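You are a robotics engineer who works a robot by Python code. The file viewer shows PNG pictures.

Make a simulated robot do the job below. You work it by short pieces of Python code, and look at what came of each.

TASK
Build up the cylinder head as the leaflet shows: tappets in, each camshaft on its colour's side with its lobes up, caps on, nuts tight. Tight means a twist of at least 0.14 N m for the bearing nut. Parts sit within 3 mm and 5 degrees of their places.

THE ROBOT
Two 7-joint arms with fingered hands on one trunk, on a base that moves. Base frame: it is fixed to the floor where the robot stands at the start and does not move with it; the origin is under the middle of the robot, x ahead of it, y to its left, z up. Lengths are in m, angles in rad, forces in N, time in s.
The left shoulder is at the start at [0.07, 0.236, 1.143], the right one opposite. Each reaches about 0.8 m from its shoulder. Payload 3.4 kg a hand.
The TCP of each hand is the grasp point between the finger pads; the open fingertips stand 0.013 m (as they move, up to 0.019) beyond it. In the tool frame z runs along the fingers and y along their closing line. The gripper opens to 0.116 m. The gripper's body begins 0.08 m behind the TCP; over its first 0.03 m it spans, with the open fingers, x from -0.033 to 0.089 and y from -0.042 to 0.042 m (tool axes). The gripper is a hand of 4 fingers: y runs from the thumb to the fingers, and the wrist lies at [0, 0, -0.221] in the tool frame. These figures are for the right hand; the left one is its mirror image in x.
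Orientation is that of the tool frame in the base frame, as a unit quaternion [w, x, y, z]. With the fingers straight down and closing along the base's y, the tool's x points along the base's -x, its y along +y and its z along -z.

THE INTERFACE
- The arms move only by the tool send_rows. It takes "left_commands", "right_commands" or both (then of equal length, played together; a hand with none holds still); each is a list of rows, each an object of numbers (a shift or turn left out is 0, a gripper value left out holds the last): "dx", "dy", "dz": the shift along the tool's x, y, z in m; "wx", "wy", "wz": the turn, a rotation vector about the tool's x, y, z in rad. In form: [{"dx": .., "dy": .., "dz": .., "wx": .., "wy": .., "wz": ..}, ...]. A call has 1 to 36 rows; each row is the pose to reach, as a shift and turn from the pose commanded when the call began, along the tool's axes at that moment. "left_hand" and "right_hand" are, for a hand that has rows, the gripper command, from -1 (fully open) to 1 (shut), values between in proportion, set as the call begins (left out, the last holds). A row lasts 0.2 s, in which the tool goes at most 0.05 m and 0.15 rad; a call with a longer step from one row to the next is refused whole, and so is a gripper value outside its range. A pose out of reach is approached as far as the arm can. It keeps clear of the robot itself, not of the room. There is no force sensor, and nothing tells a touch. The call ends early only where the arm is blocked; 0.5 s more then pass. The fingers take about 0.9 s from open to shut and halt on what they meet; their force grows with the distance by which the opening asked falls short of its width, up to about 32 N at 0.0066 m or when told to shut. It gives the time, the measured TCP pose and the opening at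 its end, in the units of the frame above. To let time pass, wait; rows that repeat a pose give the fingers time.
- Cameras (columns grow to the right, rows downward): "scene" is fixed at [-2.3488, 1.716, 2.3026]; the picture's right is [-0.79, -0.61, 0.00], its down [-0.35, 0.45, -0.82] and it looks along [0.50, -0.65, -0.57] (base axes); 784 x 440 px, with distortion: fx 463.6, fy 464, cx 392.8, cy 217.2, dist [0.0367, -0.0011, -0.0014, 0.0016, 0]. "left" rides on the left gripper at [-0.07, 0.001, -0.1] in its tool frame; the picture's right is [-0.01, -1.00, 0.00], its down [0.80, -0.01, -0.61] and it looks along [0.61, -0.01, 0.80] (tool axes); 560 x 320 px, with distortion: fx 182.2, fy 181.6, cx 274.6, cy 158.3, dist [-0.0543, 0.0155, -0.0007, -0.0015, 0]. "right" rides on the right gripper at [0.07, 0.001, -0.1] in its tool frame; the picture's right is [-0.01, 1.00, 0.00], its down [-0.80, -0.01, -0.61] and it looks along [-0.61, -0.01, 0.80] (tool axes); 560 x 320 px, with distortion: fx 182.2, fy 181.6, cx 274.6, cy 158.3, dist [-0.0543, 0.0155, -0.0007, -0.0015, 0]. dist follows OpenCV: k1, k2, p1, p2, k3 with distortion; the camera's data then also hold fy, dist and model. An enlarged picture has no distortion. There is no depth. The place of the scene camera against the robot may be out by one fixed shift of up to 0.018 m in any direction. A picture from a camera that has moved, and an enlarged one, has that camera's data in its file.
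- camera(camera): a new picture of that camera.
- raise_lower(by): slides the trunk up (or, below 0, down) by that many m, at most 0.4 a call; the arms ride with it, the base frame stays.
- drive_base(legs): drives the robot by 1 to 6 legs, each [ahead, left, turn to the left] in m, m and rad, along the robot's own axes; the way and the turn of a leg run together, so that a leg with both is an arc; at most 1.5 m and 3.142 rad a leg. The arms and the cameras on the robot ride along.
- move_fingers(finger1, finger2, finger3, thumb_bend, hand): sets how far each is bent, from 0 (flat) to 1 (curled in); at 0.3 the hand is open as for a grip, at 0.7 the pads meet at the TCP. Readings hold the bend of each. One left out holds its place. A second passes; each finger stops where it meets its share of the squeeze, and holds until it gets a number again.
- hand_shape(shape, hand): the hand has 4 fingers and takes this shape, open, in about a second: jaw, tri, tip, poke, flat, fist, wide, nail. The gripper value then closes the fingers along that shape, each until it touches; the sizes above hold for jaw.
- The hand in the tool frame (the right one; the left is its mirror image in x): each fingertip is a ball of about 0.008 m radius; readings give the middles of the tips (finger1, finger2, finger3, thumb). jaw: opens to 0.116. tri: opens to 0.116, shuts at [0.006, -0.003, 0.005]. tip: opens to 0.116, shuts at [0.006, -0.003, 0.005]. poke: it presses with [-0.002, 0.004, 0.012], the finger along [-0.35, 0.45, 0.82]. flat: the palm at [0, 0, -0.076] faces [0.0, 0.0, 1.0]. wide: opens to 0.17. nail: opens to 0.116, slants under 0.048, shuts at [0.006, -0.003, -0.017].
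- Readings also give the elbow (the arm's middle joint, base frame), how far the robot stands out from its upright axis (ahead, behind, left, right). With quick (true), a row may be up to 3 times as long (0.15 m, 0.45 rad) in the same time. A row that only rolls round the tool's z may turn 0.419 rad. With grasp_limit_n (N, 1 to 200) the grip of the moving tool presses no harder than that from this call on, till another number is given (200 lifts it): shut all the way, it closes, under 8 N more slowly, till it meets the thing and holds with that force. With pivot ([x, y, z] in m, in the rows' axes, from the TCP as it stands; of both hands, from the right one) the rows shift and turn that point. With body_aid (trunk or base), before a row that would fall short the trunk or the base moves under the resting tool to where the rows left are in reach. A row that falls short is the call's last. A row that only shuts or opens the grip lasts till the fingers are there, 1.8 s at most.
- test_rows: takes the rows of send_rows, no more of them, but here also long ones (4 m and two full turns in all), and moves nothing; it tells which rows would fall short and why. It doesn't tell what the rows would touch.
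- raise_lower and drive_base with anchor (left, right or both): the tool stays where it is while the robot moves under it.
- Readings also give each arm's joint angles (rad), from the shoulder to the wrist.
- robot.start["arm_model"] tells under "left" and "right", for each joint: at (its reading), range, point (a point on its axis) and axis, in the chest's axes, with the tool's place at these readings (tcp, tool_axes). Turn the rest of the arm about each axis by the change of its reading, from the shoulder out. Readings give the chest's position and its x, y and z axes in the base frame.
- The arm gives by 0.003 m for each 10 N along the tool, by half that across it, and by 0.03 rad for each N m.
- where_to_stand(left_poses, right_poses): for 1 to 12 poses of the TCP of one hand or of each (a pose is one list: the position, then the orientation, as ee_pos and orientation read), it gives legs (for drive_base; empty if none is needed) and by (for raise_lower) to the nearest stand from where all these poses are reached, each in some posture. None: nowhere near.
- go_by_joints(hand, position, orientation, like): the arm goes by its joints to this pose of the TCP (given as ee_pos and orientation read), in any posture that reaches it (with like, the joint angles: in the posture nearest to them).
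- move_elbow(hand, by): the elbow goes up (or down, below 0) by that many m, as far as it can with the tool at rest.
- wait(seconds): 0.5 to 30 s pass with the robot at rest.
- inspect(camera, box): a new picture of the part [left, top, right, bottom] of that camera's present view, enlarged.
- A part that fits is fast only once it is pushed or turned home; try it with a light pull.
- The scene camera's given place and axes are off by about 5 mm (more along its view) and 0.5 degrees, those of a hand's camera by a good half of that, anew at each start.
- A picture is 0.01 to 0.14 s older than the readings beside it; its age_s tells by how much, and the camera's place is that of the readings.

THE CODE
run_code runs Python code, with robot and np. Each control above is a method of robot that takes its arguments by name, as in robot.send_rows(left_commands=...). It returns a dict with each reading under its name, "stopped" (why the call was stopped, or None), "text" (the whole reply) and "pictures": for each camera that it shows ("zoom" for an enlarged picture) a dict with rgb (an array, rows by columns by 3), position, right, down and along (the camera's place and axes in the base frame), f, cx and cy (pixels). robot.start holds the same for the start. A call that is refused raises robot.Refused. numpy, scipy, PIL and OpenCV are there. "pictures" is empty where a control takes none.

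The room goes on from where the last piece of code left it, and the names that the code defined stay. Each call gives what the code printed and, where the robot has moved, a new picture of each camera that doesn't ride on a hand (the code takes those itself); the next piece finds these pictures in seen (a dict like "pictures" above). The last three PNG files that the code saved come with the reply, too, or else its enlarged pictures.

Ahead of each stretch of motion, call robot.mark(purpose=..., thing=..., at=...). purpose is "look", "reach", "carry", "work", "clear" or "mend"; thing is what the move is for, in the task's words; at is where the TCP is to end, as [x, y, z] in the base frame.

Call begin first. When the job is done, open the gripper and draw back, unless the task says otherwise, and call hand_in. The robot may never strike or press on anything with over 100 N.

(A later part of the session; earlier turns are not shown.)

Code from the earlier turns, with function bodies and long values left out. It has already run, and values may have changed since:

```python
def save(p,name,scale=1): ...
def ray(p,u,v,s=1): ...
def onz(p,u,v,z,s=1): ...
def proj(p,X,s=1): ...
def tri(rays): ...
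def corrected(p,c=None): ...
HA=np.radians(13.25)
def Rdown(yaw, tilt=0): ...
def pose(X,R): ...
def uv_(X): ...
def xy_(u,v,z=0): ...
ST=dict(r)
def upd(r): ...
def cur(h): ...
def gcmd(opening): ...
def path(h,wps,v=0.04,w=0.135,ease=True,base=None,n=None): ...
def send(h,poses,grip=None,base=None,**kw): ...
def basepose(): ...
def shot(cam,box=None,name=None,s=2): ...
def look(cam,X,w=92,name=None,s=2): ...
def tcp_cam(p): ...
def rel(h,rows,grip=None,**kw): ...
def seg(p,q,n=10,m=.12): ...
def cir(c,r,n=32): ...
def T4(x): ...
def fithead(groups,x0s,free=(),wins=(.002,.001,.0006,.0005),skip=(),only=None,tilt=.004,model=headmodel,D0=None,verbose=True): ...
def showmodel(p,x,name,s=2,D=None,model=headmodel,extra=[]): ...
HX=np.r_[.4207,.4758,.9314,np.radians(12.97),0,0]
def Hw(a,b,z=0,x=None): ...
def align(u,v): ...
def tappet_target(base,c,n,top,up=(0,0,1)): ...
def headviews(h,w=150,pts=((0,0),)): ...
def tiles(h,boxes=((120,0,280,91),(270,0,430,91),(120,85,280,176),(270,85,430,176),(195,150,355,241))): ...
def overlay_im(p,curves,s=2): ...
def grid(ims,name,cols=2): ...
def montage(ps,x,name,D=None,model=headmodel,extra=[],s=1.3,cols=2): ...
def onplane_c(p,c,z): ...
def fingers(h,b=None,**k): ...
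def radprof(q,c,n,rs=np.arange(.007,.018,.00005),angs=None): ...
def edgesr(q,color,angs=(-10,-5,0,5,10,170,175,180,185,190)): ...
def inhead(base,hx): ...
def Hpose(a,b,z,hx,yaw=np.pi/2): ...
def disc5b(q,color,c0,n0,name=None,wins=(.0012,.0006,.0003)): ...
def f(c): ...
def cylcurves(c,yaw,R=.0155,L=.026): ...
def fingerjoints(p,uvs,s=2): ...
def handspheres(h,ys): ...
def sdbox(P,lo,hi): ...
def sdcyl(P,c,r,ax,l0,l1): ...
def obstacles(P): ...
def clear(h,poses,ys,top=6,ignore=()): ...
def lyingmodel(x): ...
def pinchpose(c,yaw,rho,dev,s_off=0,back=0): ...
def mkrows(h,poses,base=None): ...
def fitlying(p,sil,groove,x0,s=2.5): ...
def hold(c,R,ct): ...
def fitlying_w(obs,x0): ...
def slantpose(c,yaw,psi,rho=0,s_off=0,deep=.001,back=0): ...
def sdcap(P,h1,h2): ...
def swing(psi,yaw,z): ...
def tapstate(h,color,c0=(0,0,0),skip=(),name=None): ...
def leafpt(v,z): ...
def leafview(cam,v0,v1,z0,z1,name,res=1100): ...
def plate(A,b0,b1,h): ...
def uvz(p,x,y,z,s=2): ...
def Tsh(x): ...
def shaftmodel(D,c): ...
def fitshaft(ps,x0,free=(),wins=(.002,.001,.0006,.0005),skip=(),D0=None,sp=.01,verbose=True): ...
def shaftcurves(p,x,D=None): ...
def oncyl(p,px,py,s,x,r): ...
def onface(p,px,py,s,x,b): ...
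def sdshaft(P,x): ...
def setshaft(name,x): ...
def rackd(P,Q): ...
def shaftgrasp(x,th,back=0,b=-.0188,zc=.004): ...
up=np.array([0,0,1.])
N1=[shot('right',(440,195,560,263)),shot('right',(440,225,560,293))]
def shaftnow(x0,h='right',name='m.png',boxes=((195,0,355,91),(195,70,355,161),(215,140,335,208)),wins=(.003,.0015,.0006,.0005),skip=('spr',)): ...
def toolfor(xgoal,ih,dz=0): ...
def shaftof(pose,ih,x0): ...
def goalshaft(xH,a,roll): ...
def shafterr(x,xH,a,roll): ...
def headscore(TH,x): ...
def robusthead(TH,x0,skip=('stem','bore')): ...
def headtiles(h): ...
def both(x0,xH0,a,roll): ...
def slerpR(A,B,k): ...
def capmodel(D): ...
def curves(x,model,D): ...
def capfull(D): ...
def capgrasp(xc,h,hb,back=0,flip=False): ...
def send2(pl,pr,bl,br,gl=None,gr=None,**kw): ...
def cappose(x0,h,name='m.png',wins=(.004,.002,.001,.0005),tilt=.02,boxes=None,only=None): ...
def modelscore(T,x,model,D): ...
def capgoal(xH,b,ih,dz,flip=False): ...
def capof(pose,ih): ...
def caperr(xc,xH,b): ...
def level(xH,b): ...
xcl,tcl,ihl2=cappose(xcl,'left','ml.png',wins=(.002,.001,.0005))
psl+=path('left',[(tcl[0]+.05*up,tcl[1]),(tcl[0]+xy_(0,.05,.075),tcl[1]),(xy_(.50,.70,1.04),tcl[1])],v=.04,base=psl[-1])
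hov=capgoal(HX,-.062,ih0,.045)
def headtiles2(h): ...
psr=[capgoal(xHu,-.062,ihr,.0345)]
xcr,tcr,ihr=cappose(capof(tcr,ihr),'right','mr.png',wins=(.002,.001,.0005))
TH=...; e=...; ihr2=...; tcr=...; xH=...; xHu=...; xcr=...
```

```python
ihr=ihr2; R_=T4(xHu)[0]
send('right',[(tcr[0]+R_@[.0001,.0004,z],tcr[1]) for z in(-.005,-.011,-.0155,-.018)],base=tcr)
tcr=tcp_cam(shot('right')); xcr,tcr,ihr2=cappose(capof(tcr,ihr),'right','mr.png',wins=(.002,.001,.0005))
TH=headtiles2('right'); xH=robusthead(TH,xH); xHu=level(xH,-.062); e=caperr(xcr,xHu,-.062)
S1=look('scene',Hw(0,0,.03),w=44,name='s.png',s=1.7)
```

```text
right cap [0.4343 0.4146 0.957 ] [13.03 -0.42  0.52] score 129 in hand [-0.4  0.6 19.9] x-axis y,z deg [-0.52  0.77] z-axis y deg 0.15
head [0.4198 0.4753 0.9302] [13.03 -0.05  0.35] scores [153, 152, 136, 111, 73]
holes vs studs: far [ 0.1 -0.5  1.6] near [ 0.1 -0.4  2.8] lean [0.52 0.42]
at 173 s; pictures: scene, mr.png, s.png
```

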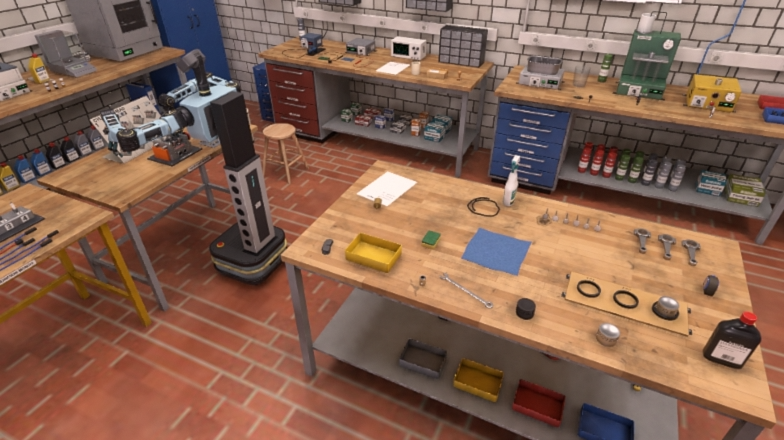

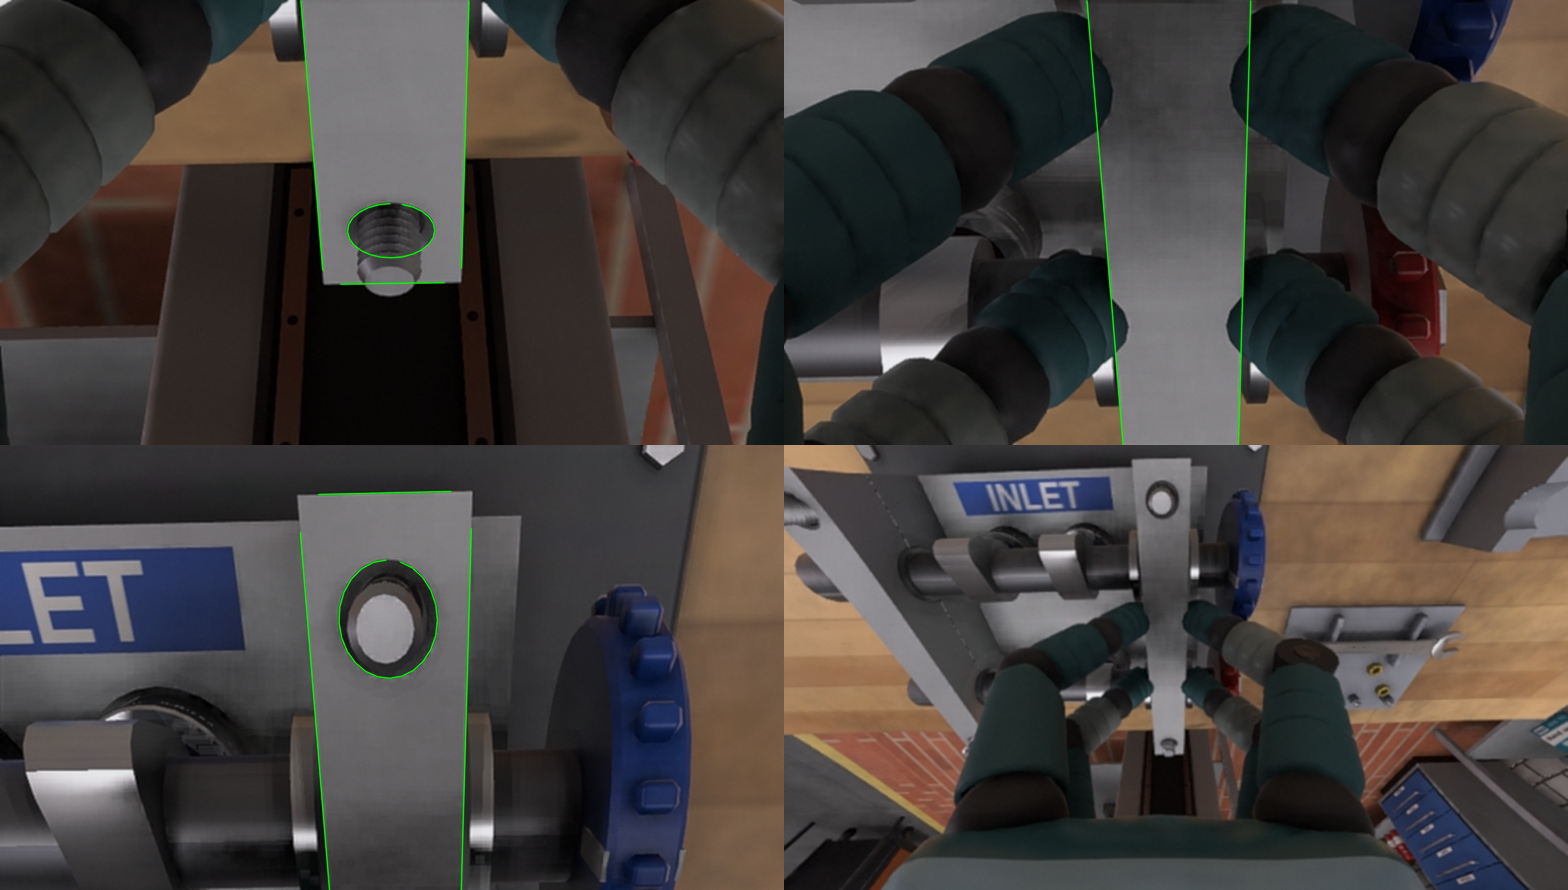

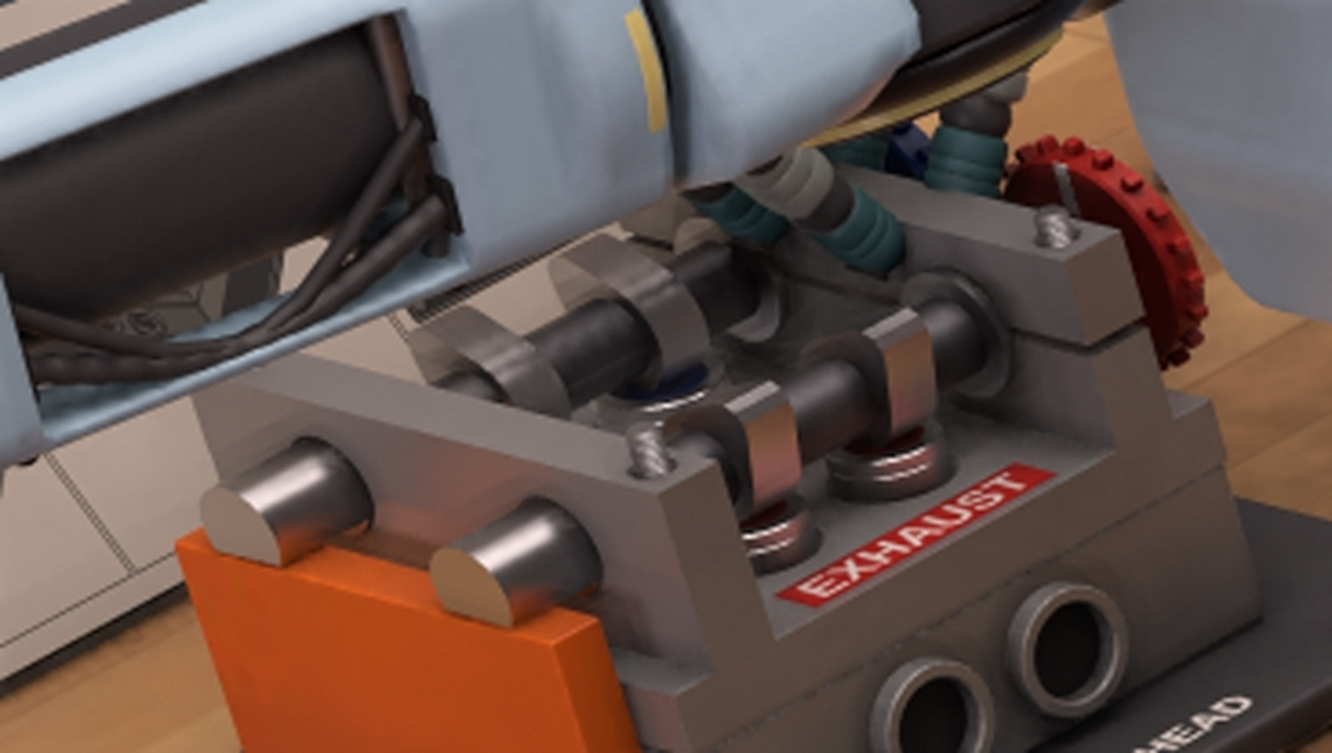

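```python
robot.mark(purpose='clear',thing='right cap',at=[float(a) for a in tcr[0]+.06*up])
rel('right',[(0,0,-.0042,0,0,0)])
rel('right',[(0,0,0,0,0,0)],gcmd(.0198)); print(ST['right_opening'],ST['right_fingertips'])
tcr=tcp_cam(shot('right')); xcr,tcr,ihr2=cappose(xcr-np.r_[0,0,.002,0,0,0],'right','mr.png',wins=(.004,.002,.001,.0005))
TH=headtiles2('right'); xH=robusthead(TH,xH); xHu=level(xH,-.062); e=caperr(xcr,xHu,-.062)
S1=look('scene',Hw(0,0,.03),w=44,name='s.png',s=1.7)
```

```text
0.0189 [[0.019, 0.0169, 0.0046], [-0.0194, 0.0164, 0.0039], [-0.0188, -0.0163, 0.0043], [0.0173, -0.0163, 0.0035]]
right cap [0.4358 0.415  0.9559] [13.06 -0.22  0.2 ] score 135 in hand [-0.6  0.3 26.1] x-axis y,z deg [-0.46  0.44] z-axis y deg 0.43
head [0.4212 0.4756 0.9316] [13.08 -0.11  0.4 ] scores [158, 142, 140, 130, 76]
holes vs studs: far [ 0.1 -0.4 -0.5] near [ 0.1 -0.4 -0. ] lean [0.2  0.22]
at 175 s; pictures: scene, mr.png, s.png
```

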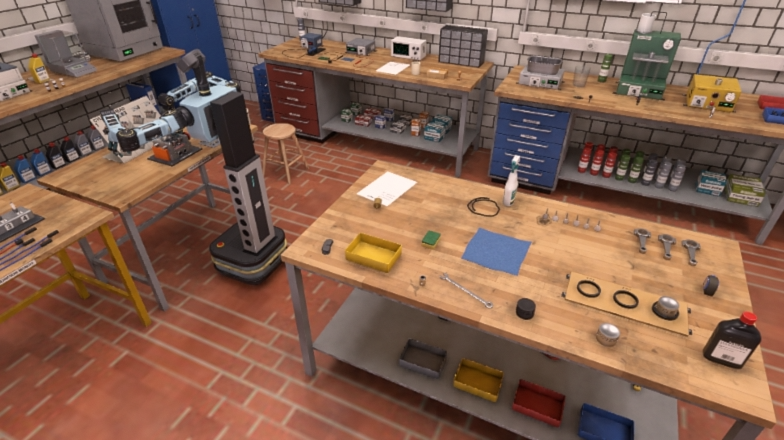

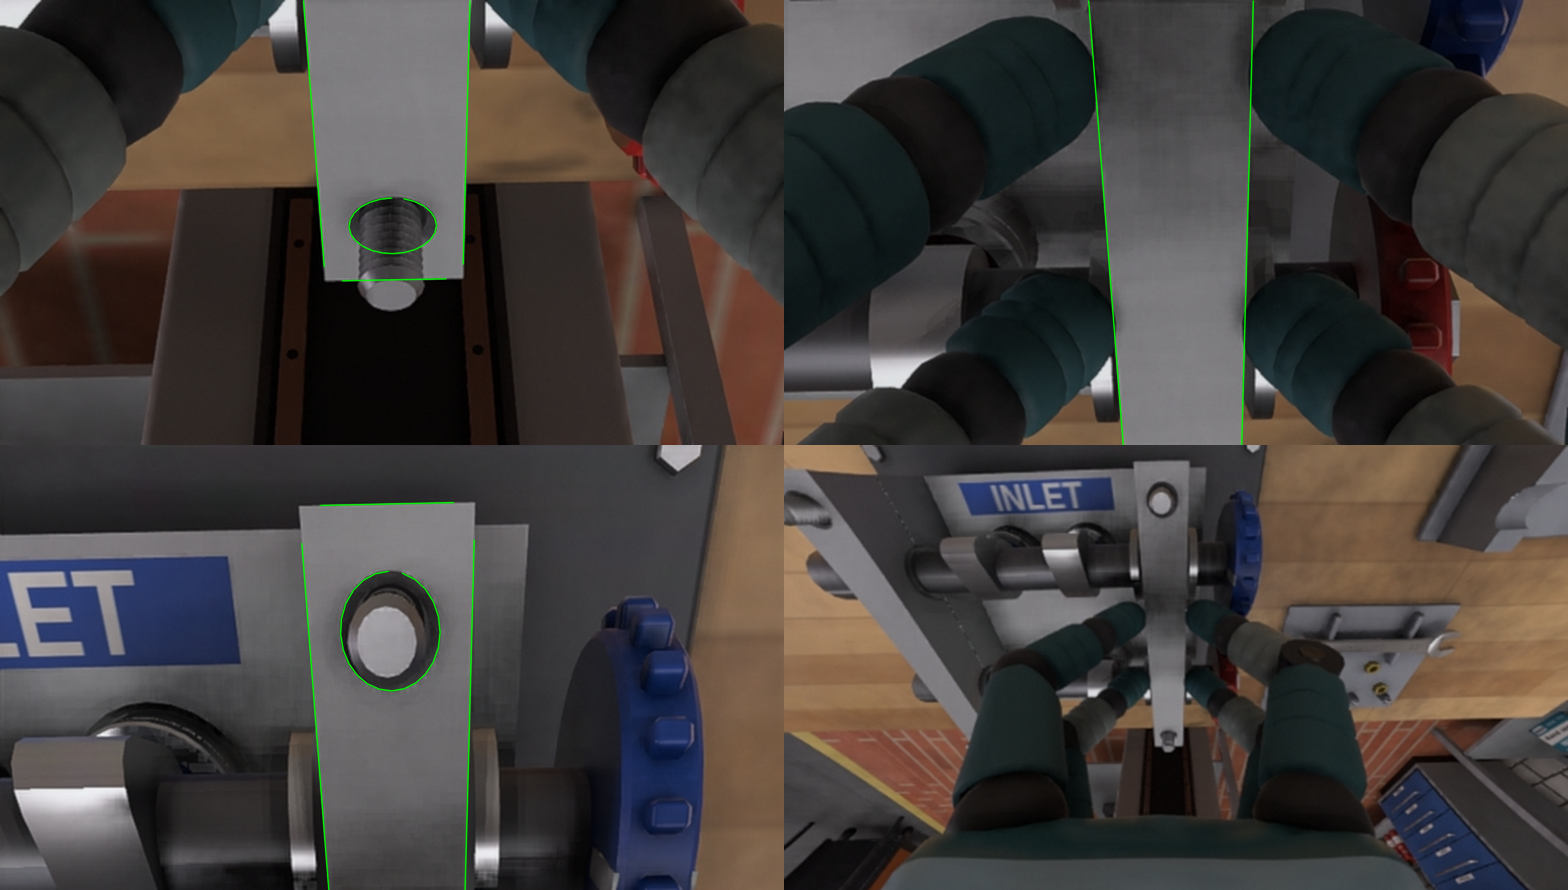

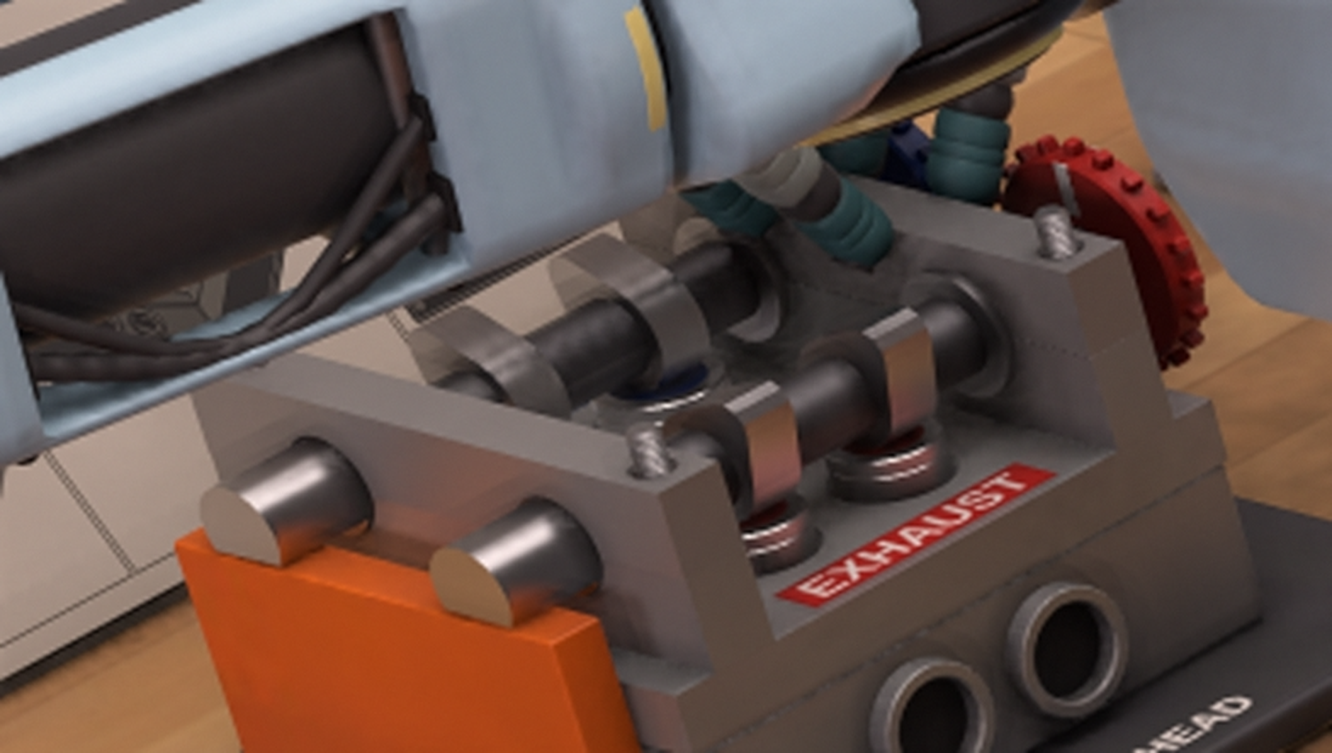

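```python
N2=[shot('right',(385,135,478,188)),shot('right',(350,100,500,190))]
save(N2[0],'n1.png',2.4); save(N2[1],'n2.png',2.4)
N3=look('scene',xy_(.42,.11,.87),w=36,name='n3.png',s=1.8)
```

```text
at 175 s; pictures: n1.png, n2.png, n3.png
```

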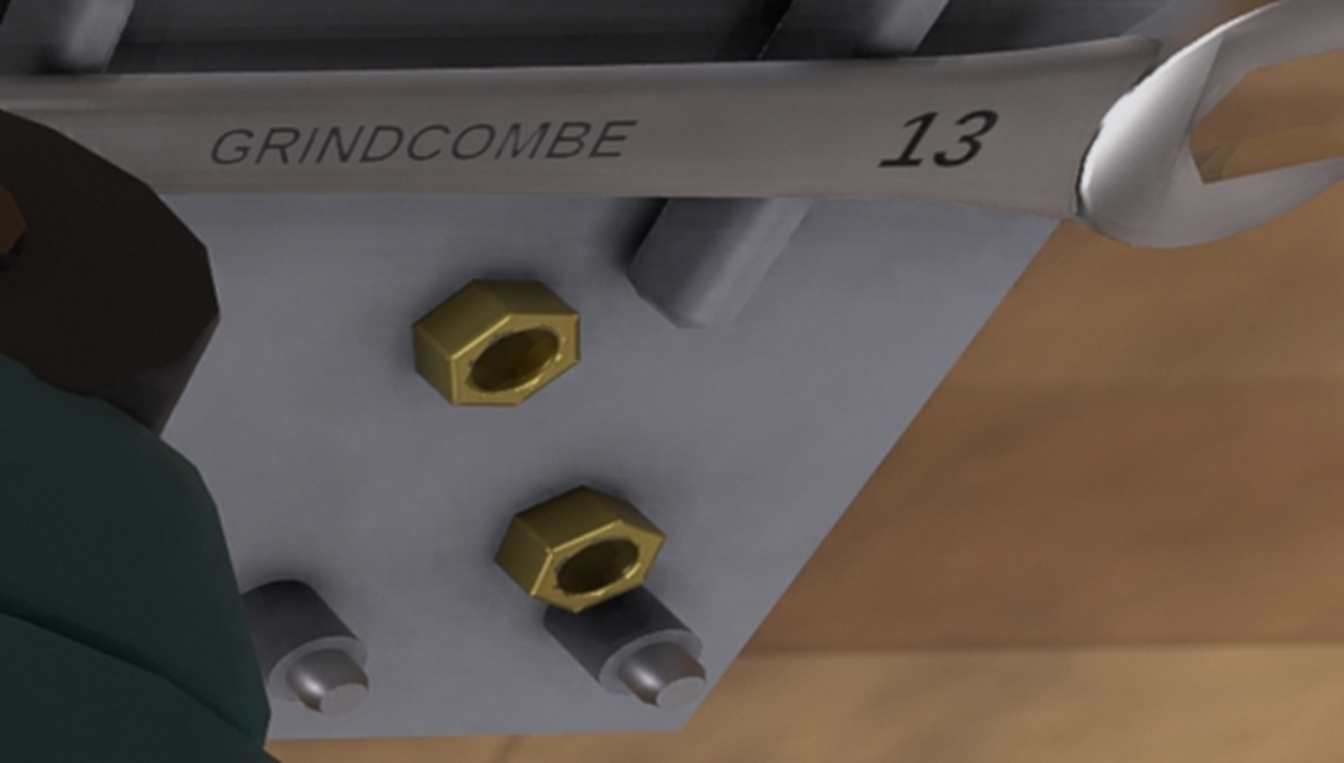

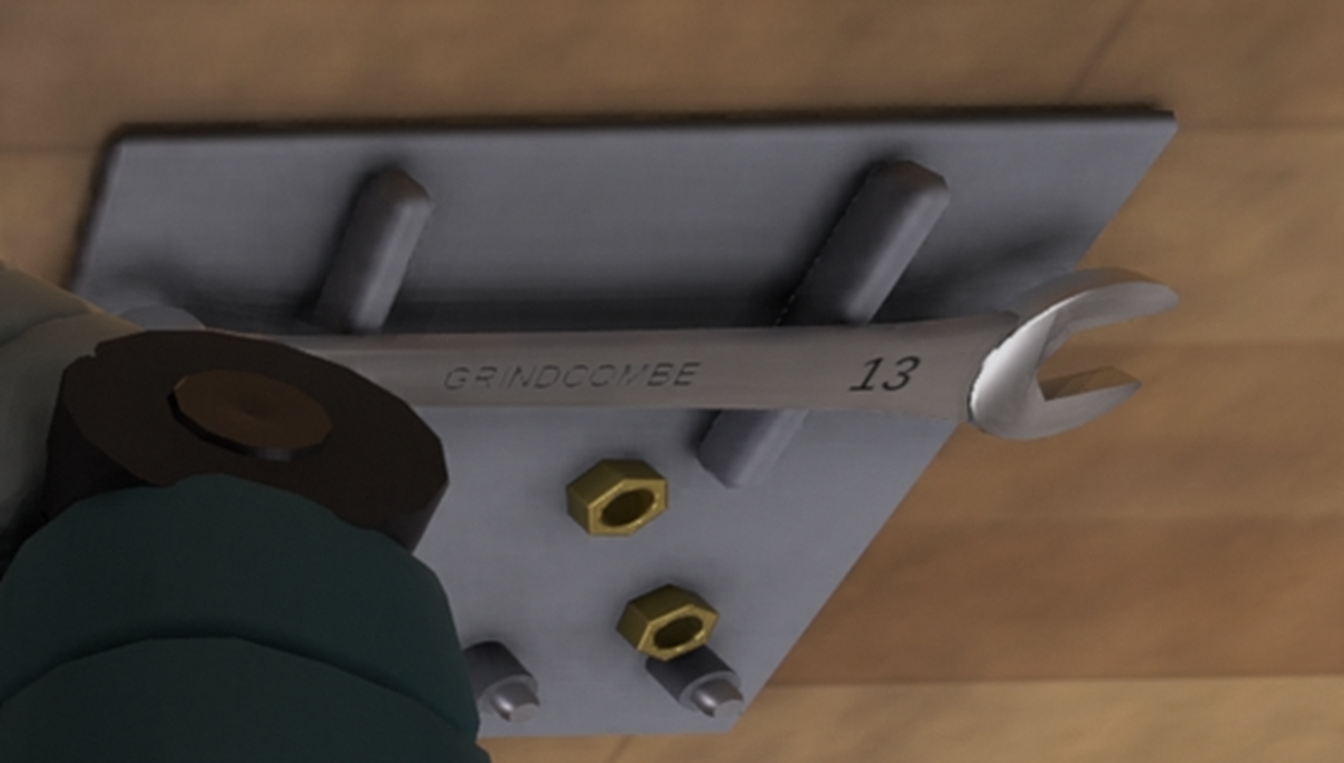

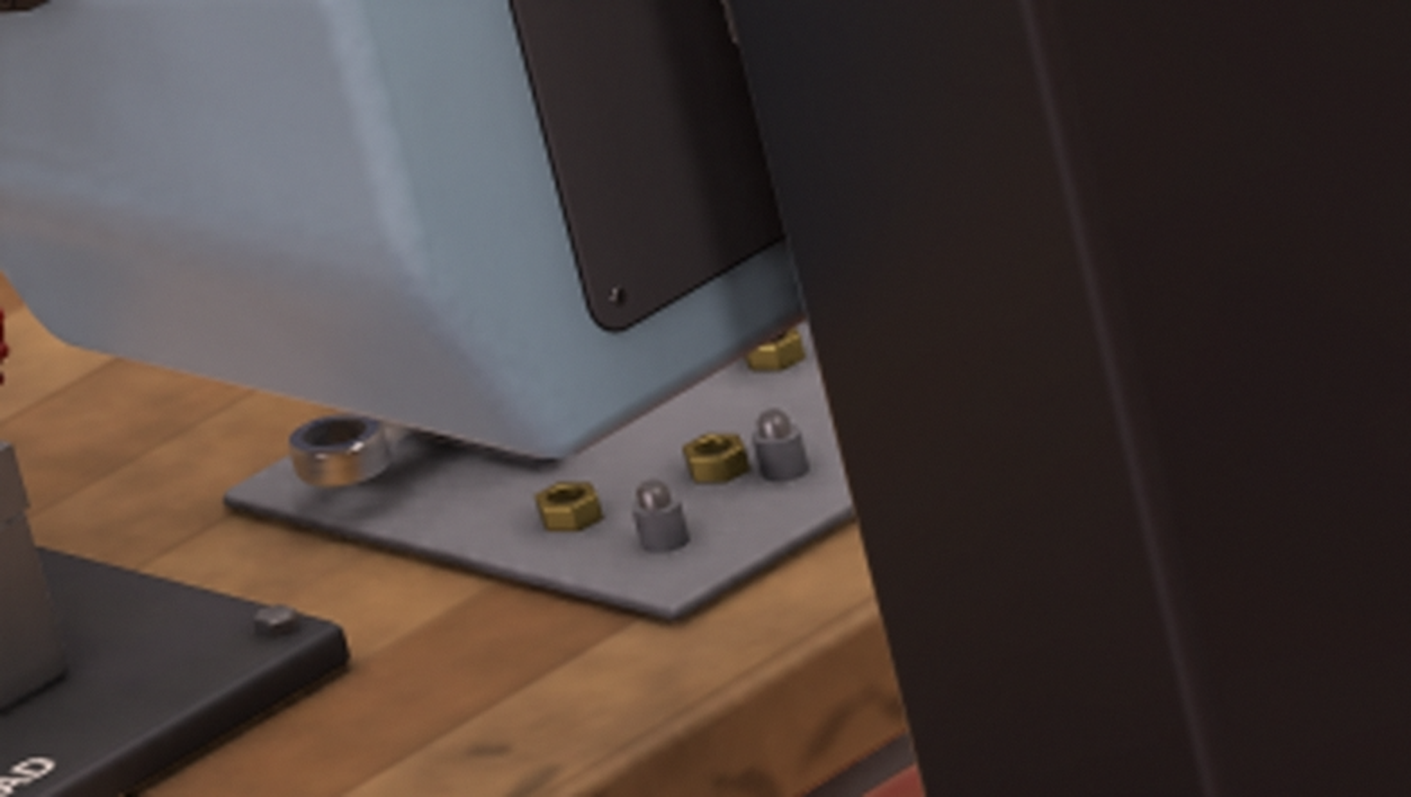

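```python
def rr(p,x,y,s): return ray(corrected(p),x,y,s)
X3,e3=tri([rr(N1[0],347,135,1.4),rr(N2[0],516,358,2.4)]); print('nut3 top',np.round(uv_(X3),4),e3)
for nm,p,x,y,s in(('n1',N1[0],129,417,1.4),('n2',N1[0],356,367,1.4),('n3',N1[0],347,135,1.4),('n4',N2[0],597,566,2.4)):
    print(nm,np.round(uv_(onz(corrected(p),x,y,X3[2],s)),4))
Xp,ep=tri([rr(N1[1],778+6,118,1.4),rr(N2[0],344,697,2.4)]);print('peg3 top',np.round(uv_(Xp),4),ep)
for nm,p,x,y,s in(('p1',N1[1],1129-784,336,1.4),('p2',N1[1],1312-784,241,1.4),('p3',N2[0],344,697,2.4),('p4',N2[0],682,691,2.4)):
    print(nm,[np.round(uv_(onz(corrected(p),x,y,z,s)),4) for z in(.878,.881,.884)])
print('tray corners',[np.round(uv_(onz(corrected(N2[1]),x,y,.865,2.4)),4) for x,y in((122,137),(1176,124),(733,731))],np.round(uv_(onz(corrected(N1[1]),1155-784,351,.865,1.4)),4))
```

```text
nut3 top [0.4209 0.0807 0.8737] [0.0007808617860707202, 0.0007808617860705696]
n1 [0.4044 0.1666 0.8737]
n2 [0.3899 0.1324 0.8737]
n3 [0.4199 0.0811 0.8737]
n4 [0.39   0.0562 0.8737]
peg3 top [0.3758 0.0848 0.8817] [0.0009637754643766829, 0.0009637754643767812]
p1 [array([0.3705, 0.1725, 0.878 ]), array([0.374 , 0.1683, 0.881 ]), array([0.3775, 0.1641, 0.884 ])]
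p2 [array([0.3709, 0.1309, 0.878 ]), array([0.3744, 0.1274, 0.881 ]), array([0.3778, 0.1239, 0.884 ])]
p3 [array([0.3733, 0.0816, 0.878 ]), array([0.3765, 0.0848, 0.881 ]), array([0.3797, 0.0881, 0.884 ])]
p4 [array([0.3729, 0.0404, 0.878 ]), array([0.3761, 0.0442, 0.881 ]), array([0.3793, 0.0481, 0.884 ])]
tray corners [array([0.4926, 0.1897, 0.865 ]), array([0.4904, 0.0214, 0.865 ]), array([0.3521, 0.0192, 0.865 ])] [0.3503 0.1927 0.865 ]
at 175 s; pictures: none, as the robot has not moved
```

```python
ND=dict(af=.0065,nh=.0068,ri=.004)
def nutmodel(D,c=None):
    "origin: middle of the nut's bottom face; x toward a flat"
    M={}; a=D['af']; h=D['nh']; rc=a/np.cos(np.pi/6)
    for k in range(6):
        t0,t1=np.radians(60*k-30),np.radians(60*k+30); p=rc*np.array([np.cos(t0),np.sin(t0),0]); q=rc*np.array([np.cos(t1),np.sin(t1),0]); n=np.array([np.cos((t0+t1)/2),np.sin((t0+t1)/2),0])
        M['top%d'%k]=seg(p+[0,0,h],q+[0,0,h],7,.15)
        if c is not None:
            vis=n@c>a+.08*np.linalg.norm(c); n2=np.array([np.cos(t1+np.pi/6),np.sin(t1+np.pi/6),0])
            if vis: M['bot%d'%k]=seg(p,q,7,.15)
            if vis or n2@c>a+.08*np.linalg.norm(c): M['vert%d'%k]=seg(q,q+[0,0,h],5,.2)
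    M['hole']=cir((0,0,h),D['ri'],24)
    return M
def fitnut(ps,x0,free=(),tilt=.002,search=True,D0=None,wins=(.0015,.0008,.0004),skip=()):
    best=None; D0=D0 or ND
    for dy in((0,15,30,45) if search else (0,)):
        x=np.array(x0,float); x[3]+=np.radians(dy); R,t=T4(x); c=R.T@(corrected(ps[0])['position']-t); m=lambda D,c=c:nutmodel(D,c)
        try: xs,D=fithead([ps],[x],model=m,D0=D0,wins=wins,tilt=tilt,verbose=False,skip=skip)
        except Exception as ex: continue
        R,t=T4(xs[0]); c=R.T@(corrected(ps[0])['position']-t); m=lambda D,c=c:nutmodel(D,c)
        xs,D=fithead([ps],xs,model=m,D0=D0,free=free,wins=(.0005,.0003),tilt=tilt,verbose=False,skip=skip); sc=modelscore(ps,xs[0],m,D)
        if best is None or sc>best[0]: best=(sc,xs[0],D,m)
    sc,x,D,m=best; print('nut',np.round(uv_(x[:3]),4),'flat yaw (table)',round(float(np.degrees(x[3]-HA))%60,1),'tilt',np.round(np.degrees(x[4:]),1),'score',round(sc),{k:round(D[k]*1000,2) for k in free})
    return x,D,m
NX={};ims=[]
for k,p,u,v in((1,N1[1],.4044,.1666),(2,N1[1],.3899,.1324),(3,N2[0],.4218,.0803),(4,N2[0],.39,.0562)):
    if k==3: X=onz(corrected(p),516,358,.8737,2.4); u,v=uv_(X)[:2]
    x,D,m=fitnut([p],np.r_[xy_(u,v,.8737-.0068),0],free=('nh','ri')); NX[k]=x
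    c=proj(corrected(p),x[:3],3)[0].astype(int); im=overlay_im(p,curves(x,m,D),3); ims.append(im[max(c[1]-170,0):max(c[1]-170,0)+380,max(c[0]-190,0):max(c[0]-190,0)+380])
grid(ims,'n.png',4)
Rn=Rdown(HA+np.pi)
P=[pose(xy_(u,v,z),Rn) for u,v,z in((.386,.167,.86),(.371,.132,.86),(.371,.132,.95),(.371,.056,.95),(.602,.429,.97),(.436,.305,1.02))]
print(robot.where_to_stand(right_poses=P)['text'])
```

```text
nut [0.3972 0.1763 0.8601] flat yaw (table) 56.0 tilt [2.  1.6] score 74 {'nh': np.float64(6.7), 'ri': np.float64(4.11)}
nut [0.3847 0.1389 0.8615] flat yaw (table) 55.0 tilt [1.  1.3] score 76 {'nh': np.float64(6.78), 'ri': np.float64(4.23)}
nut [0.4208 0.0802 0.8661] flat yaw (table) 56.9 tilt [-0.  0.] score 84 {'nh': np.float64(6.54), 'ri': np.float64(4.45)}
nut [0.3894 0.0555 0.8667] flat yaw (table) 38.1 tilt [-0.   0.1] score 83 {'nh': np.float64(6.33), 'ri': np.float64(4.37)}
legs: [[0.0, 0.225, 0.0]]
by: 0.0
at 175 s; pictures: scene, n.png
```

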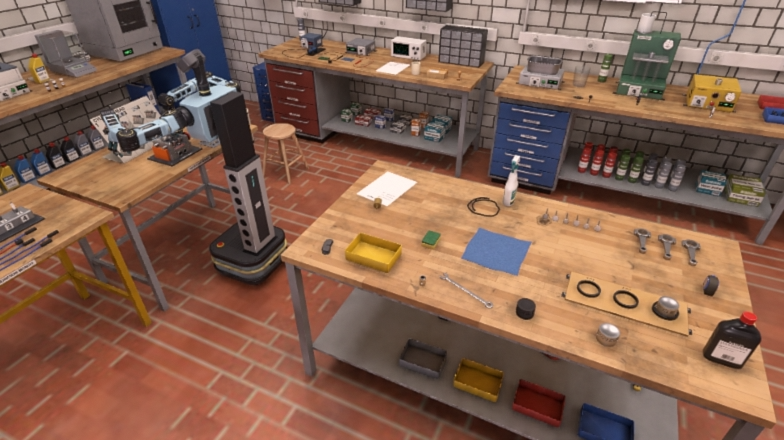

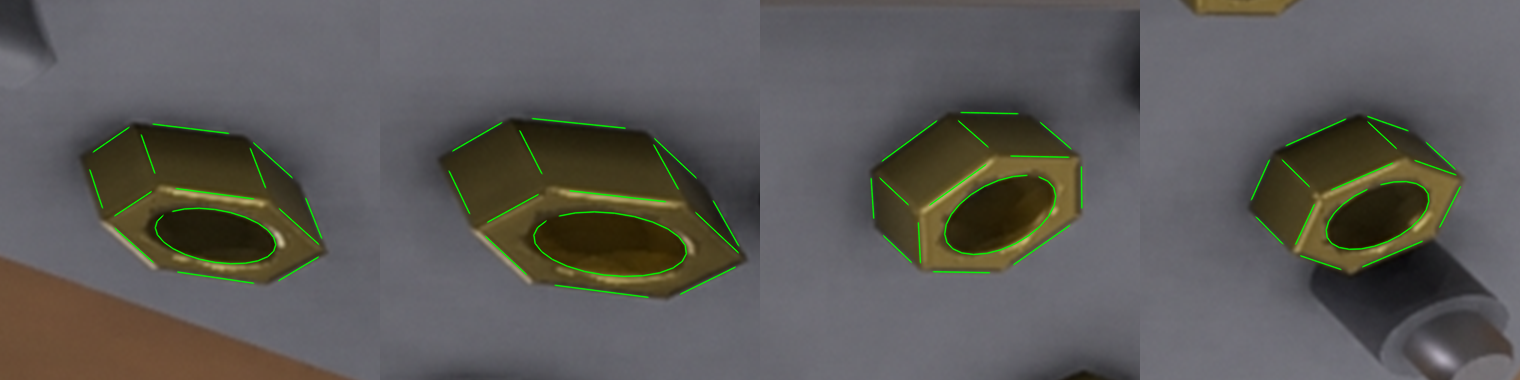

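```python
tcr=tcp_cam(shot('right'))
Rn1=Rdown(HA+np.radians(146)); n1=xy_(.4047,.1668,.8665)
hov=(n1+np.array([0,0,.075])-Rn1@[.019,0,0]+xy_(.03,0,.0),Rn1)
ps=[(tcr[0]+.012*up,tcr[1])]; ps+=path('right',[(tcr[0]+.04*up,tcr[1]),(tcr[0]+xy_(-.02,-.06,.055),slerpR(tcr[1],Rn1,.4)),(xy_(.44,.17,.985),Rn1)],v=.035,base=ps[-1])
clear('right',ps,[.018]*4); rt=robot.test_rows(right_commands=mkrows('right',ps,tcr))['text']; print(rt); print(basepose())
```

```text
clear mm: [('blue', 4.6, 'f1_0', 0), ('red', 5.0, 'f2_0', 0), ('bluecore', 18.9, 'th_0', 0), ('redcore', 20.9, 'f3_0', 0), ('wallR', 26.0, 'f3_0', 0), ('stud', 34.8, 'th_0', 0)]
every row is in reach
right fingertips at the last pose, as now bent (base frame): [[0.399, 0.244, 0.981], [0.364, 0.257, 0.981], [0.376, 0.288, 0.981], [0.41, 0.275, 0.981]]
[0.0433 0.3311 0.234 ]
at 175 s; pictures: scene
```

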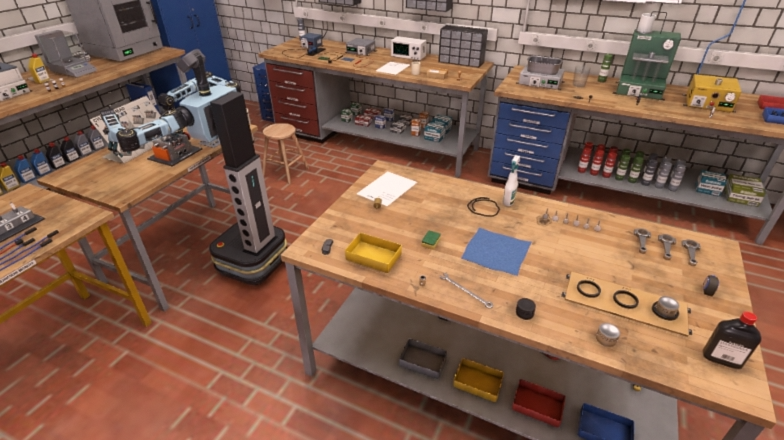

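```python
robot.mark(purpose='reach',thing='first bearing nut',at=[float(a) for a in n1-Rn1@[.019,0,0]])
send('right',ps,base=tcr)
r=upd(robot.drive_base(legs=[[-.05,.15,0.]],anchor='right')); print(basepose(),uv_(cur('right')[0]),ST['right_joint angles'])
r=upd(robot.hand_shape(shape='nail',hand='right')); print(r['text'][:1500])
p=shot('right',name='r.png',s=2.5)
```

```text
[-0.0375  0.466   0.232 ] [0.4383 0.1699 0.9859] [1.613, 1.419, -1.693, 2.258, -1.623, 1.497, -0.129]
time_s: 181.8
left_ee_pos: [0.2439, 0.9331, 1.0376]
left_orientation: [-0.003, -0.109, 0.994, 0.007]
left_opening: 0.0334
left_shape: jaw
left_bend: [0.59, 0.59, 0.59, 0.58]
left_fingertips: [[-0.0187, 0.0241, 0.0042], [0.0186, 0.0237, 0.0045], [0.0188, -0.0238, 0.0036], [-0.0179, -0.024, 0.0036]]
left_joint angles: [1.239, 1.552, -1.136, 2.066, -1.539, 1.676, -1.07]
left_elbow: [-0.0567, 0.9871, 1.229]
right_ee_pos: [0.3879, 0.266, 0.986]
right_orientation: [-0.002, 0.984, -0.181, 0.003]
right_opening: 0.114
right_shape: nail
right_bend: [0.31, 0.31, 0.31, 0.31]
right_fingertips: [[0.0188, 0.0643, 0.0053], [-0.0191, 0.0639, 0.0053], [-0.0183, -0.0658, 0.0055], [0.0191, -0.0643, 0.0052]]
right_joint angles: [1.613, 1.417, -1.693, 2.258, -1.621, 1.497, -0.129]
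right_elbow: [0.2165, 0.014, 1.2254]
trunk travel left (down, up): [-0.736, 0.204]
robot x, y, heading: [-0.0375, 0.4659, 0.232]
stands out: [0.478, 0.263, 0.572, 0.567]
chest position: [-0.0359, 0.468, 1.2296]
chest axes: [[0.9726, 0.2325, -0.0018], [-0.2325, 0.9726, -0.0002], [0.0017, 0.0006, 1.0]]
at 182 s; pictures: scene, r.png
```

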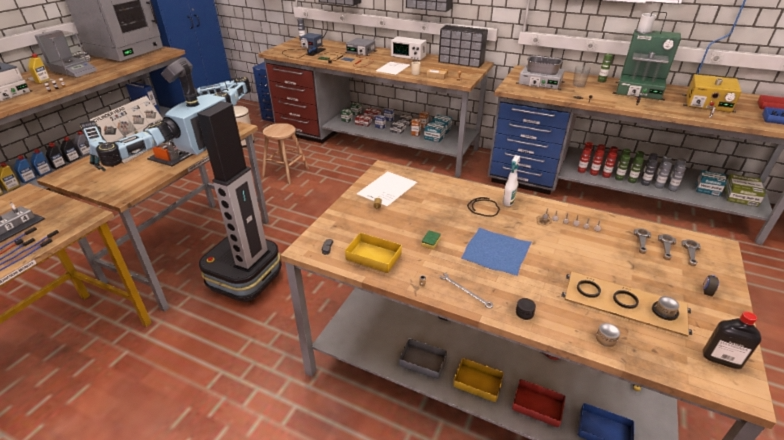

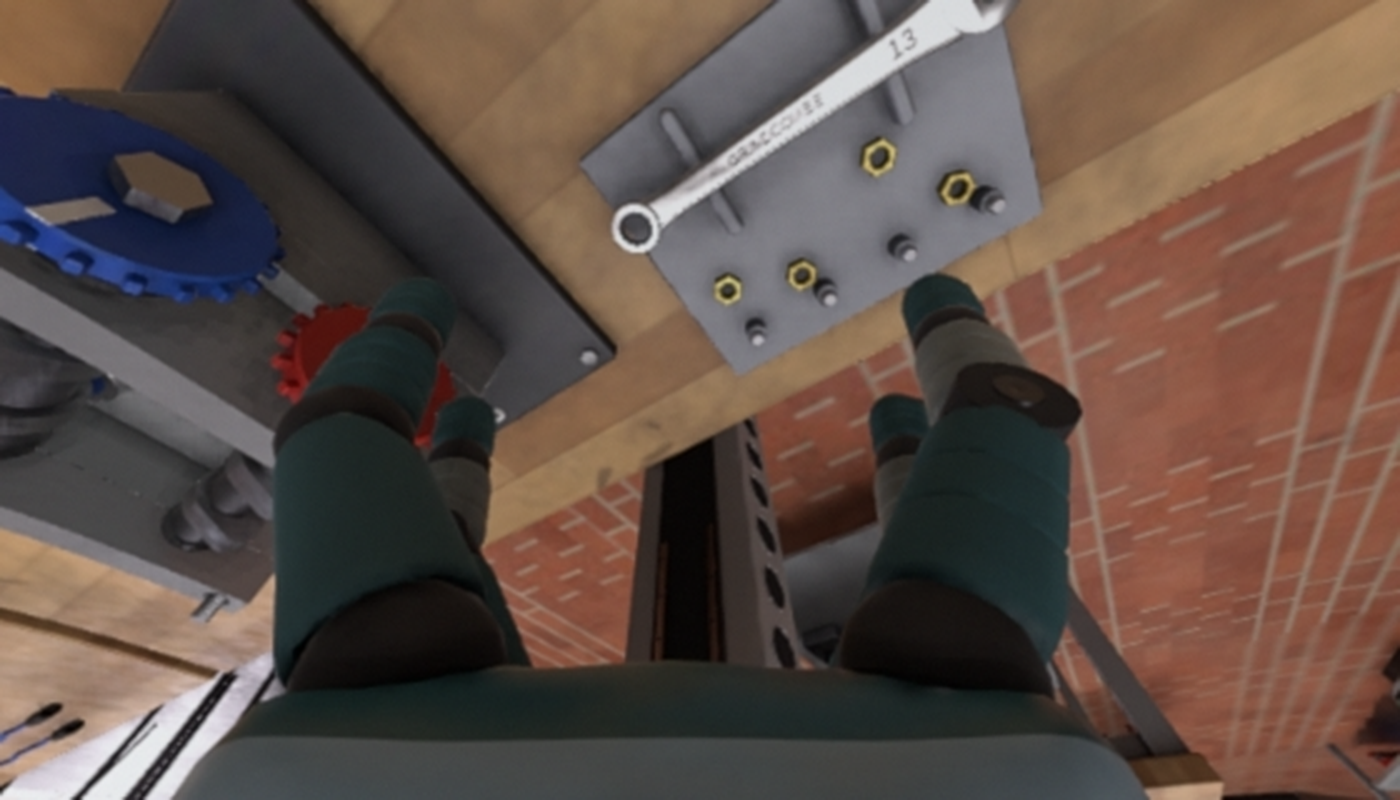

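```python
TR=[shot('right',(270,85,363,148)),shot('right',(325,35,418,110)),shot('right',(235,35,335,110))]
save(TR[0],'t0.png',2);save(TR[1],'t1.png',2);save(TR[2],'t2.png',2)
for k,u,v,p in((1,.4047,.1668,TR[0]),(2,.39,.1324,TR[0]),(3,.421,.0803,TR[1]),(4,.3895,.0557,TR[1])):
    NX[k],D,m=fitnut([p],np.r_[xy_(u,v,.8665),NX[k][3]],free=('nh','ri'),search=False,wins=(.002,.001,.0005))
```

```text
nut [0.3999 0.1701 0.8501] flat yaw (table) 55.5 tilt [-0.  0.] score 67 {'nh': np.float64(7.81), 'ri': np.float64(4.7)}
nut [0.3823 0.1338 0.8514] flat yaw (table) 53.0 tilt [ 0. -0.] score 27 {'nh': np.float64(4.75), 'ri': np.float64(4.52)}
nut [0.4162 0.0759 0.8499] flat yaw (table) 57.0 tilt [-0.  0.] score 20 {'nh': np.float64(7.97), 'ri': np.float64(3.76)}
nut [0.3832 0.053  0.8511] flat yaw (table) 37.8 tilt [0. 0.] score 60 {'nh': np.float64(7.91), 'ri': np.float64(3.44)}
at 182 s; pictures: t0.png, t1.png, t2.png
```

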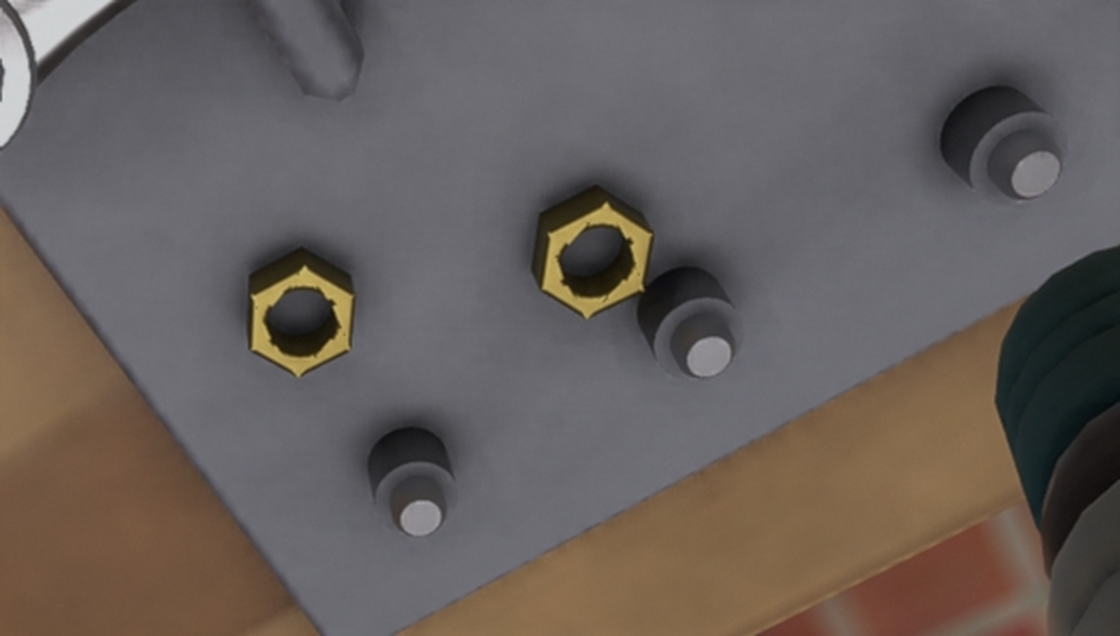

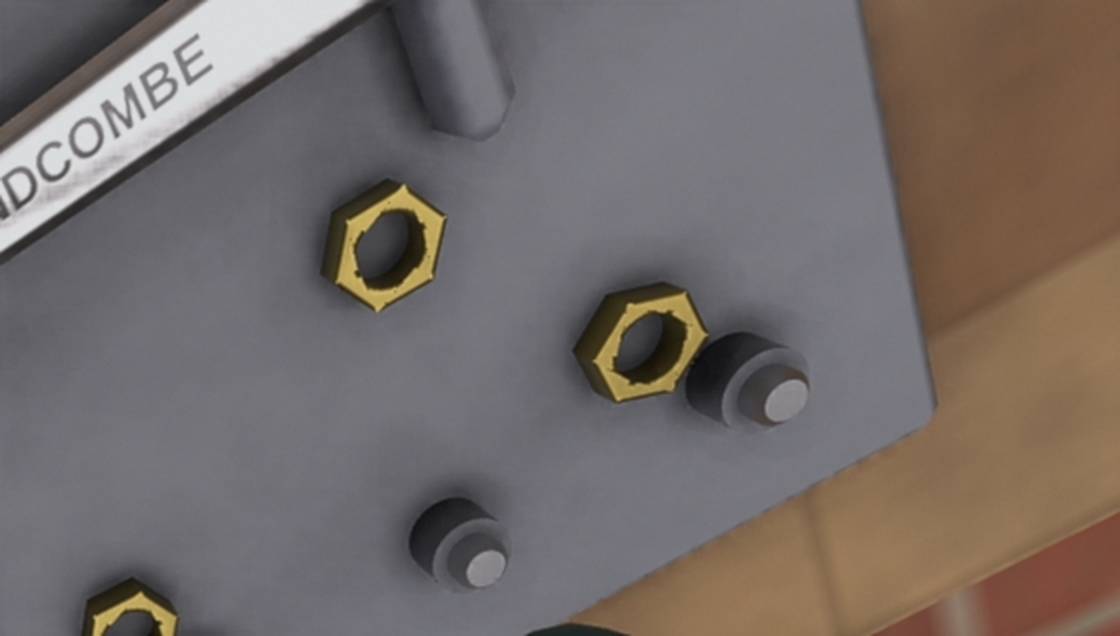

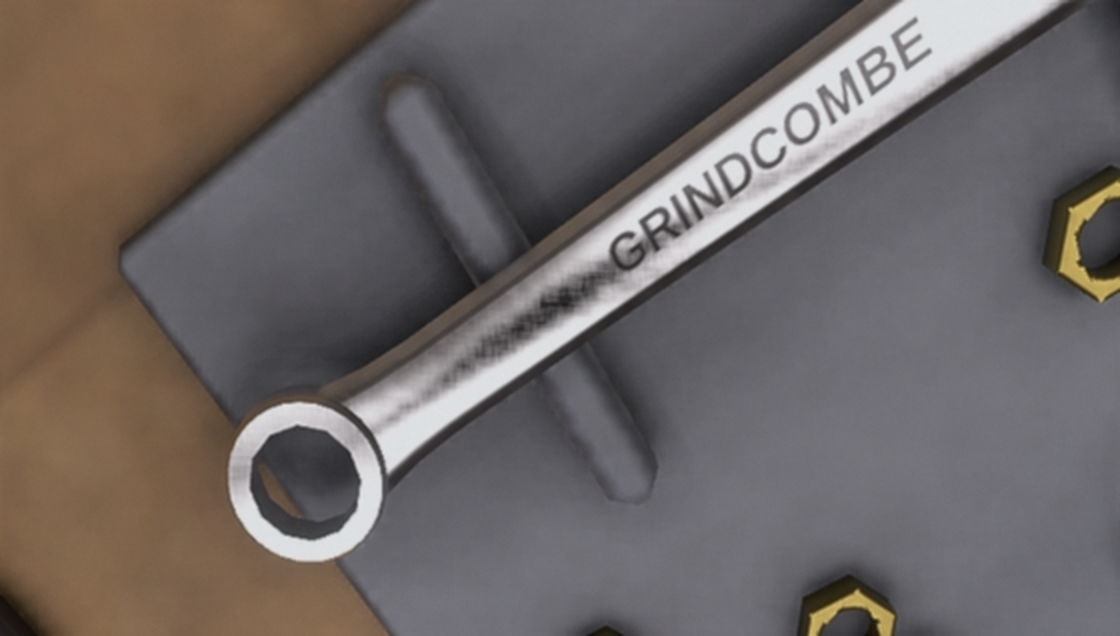

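```python
obs={1:[(N1[0],129,417,1.4),(TR[0],301,321,2)],2:[(N1[0],356,367,1.4),(TR[0],597,261,2)],3:[(N1[0],347,135,1.4),(N2[0],516,358,2.4),(TR[1],391,248,2)],4:[(N2[0],597,566,2.4),(TR[1],651,345,2)]}
NT={}
for k,o in obs.items():
    X,e=tri([rr(*a) for a in o]); NT[k]=X; print(k,np.round(uv_(X),4),np.round(np.array(e)*1000,1))
for k,o in {1:[(N1[1],345,336,1.4),(TR[0],420,517,2)],2:[(N1[1],528,241,1.4),(TR[0],709,356,2)],3:[(N2[0],344,697,2.4),(TR[0],1036,175,2)],4:[(N2[0],682,691,2.4),(TR[1],786,400,2)]}.items():
    X,e=tri([rr(*a) for a in o]); print('peg',k,np.round(uv_(X),4),np.round(np.array(e)*1000,1))
X,e=tri([rr(N2[1],122,137,2.4),rr(TR[2],121,252,2)]); print('tray corner',np.round(uv_(X),4),e)
X,e=tri([rr(N2[1],733,731,2.4),rr(TR[1],934,415,2)]); print('tray corner',np.round(uv_(X),4),e)
X,e=tri([rr(N2[0],700,322,2.4),rr(TR[1],480,135,2)]); print('rest end',np.round(uv_(X),4),e)
print('rest L',[np.round(uv_(onz(corrected(TR[2]),x,y,X[2],2)),4) for x,y in((410,80),(630,495))],'spanner',[np.round(uv_(onz(corrected(TR[2]),x,y,.882,2)),4) for x,y in((307,480),(900,45))])
Z=shot('right',(283,108,303,123),'z.png',2)
```

```text
1 [0.4054 0.167  0.8733] [1.1 1.1]
2 [0.3911 0.1329 0.8732] [1.4 1.4]
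3 [0.4212 0.0814 0.8735] [1.3 0.7 1.1]
4 [0.3916 0.0584 0.8755] [0.1 0.1]
peg 1 [0.3767 0.167  0.8818] [1.4 1.4]
peg 2 [0.3763 0.127  0.8812] [1.2 1.2]
peg 3 [0.379  0.0879 0.8838] [0.3 0.3]
peg 4 [0.3794 0.0486 0.8844] [0.3 0.3]
tray corner [0.4923 0.1895 0.8646] [0.00014341598404845238, 0.0001434159840484922]
tray corner [0.3574 0.0262 0.8703] [0.000446234817259355, 0.0004462348172593587]
rest end [0.4303 0.0703 0.8796] [0.0007162723054420583, 0.0007162723054421846]
rest L [array([0.4865, 0.1455, 0.8796]), array([0.431 , 0.149 , 0.8796])] spanner [array([0.458 , 0.1832, 0.882 ]), array([0.4575, 0.0975, 0.882 ])]
at 182 s; pictures: z.png
```

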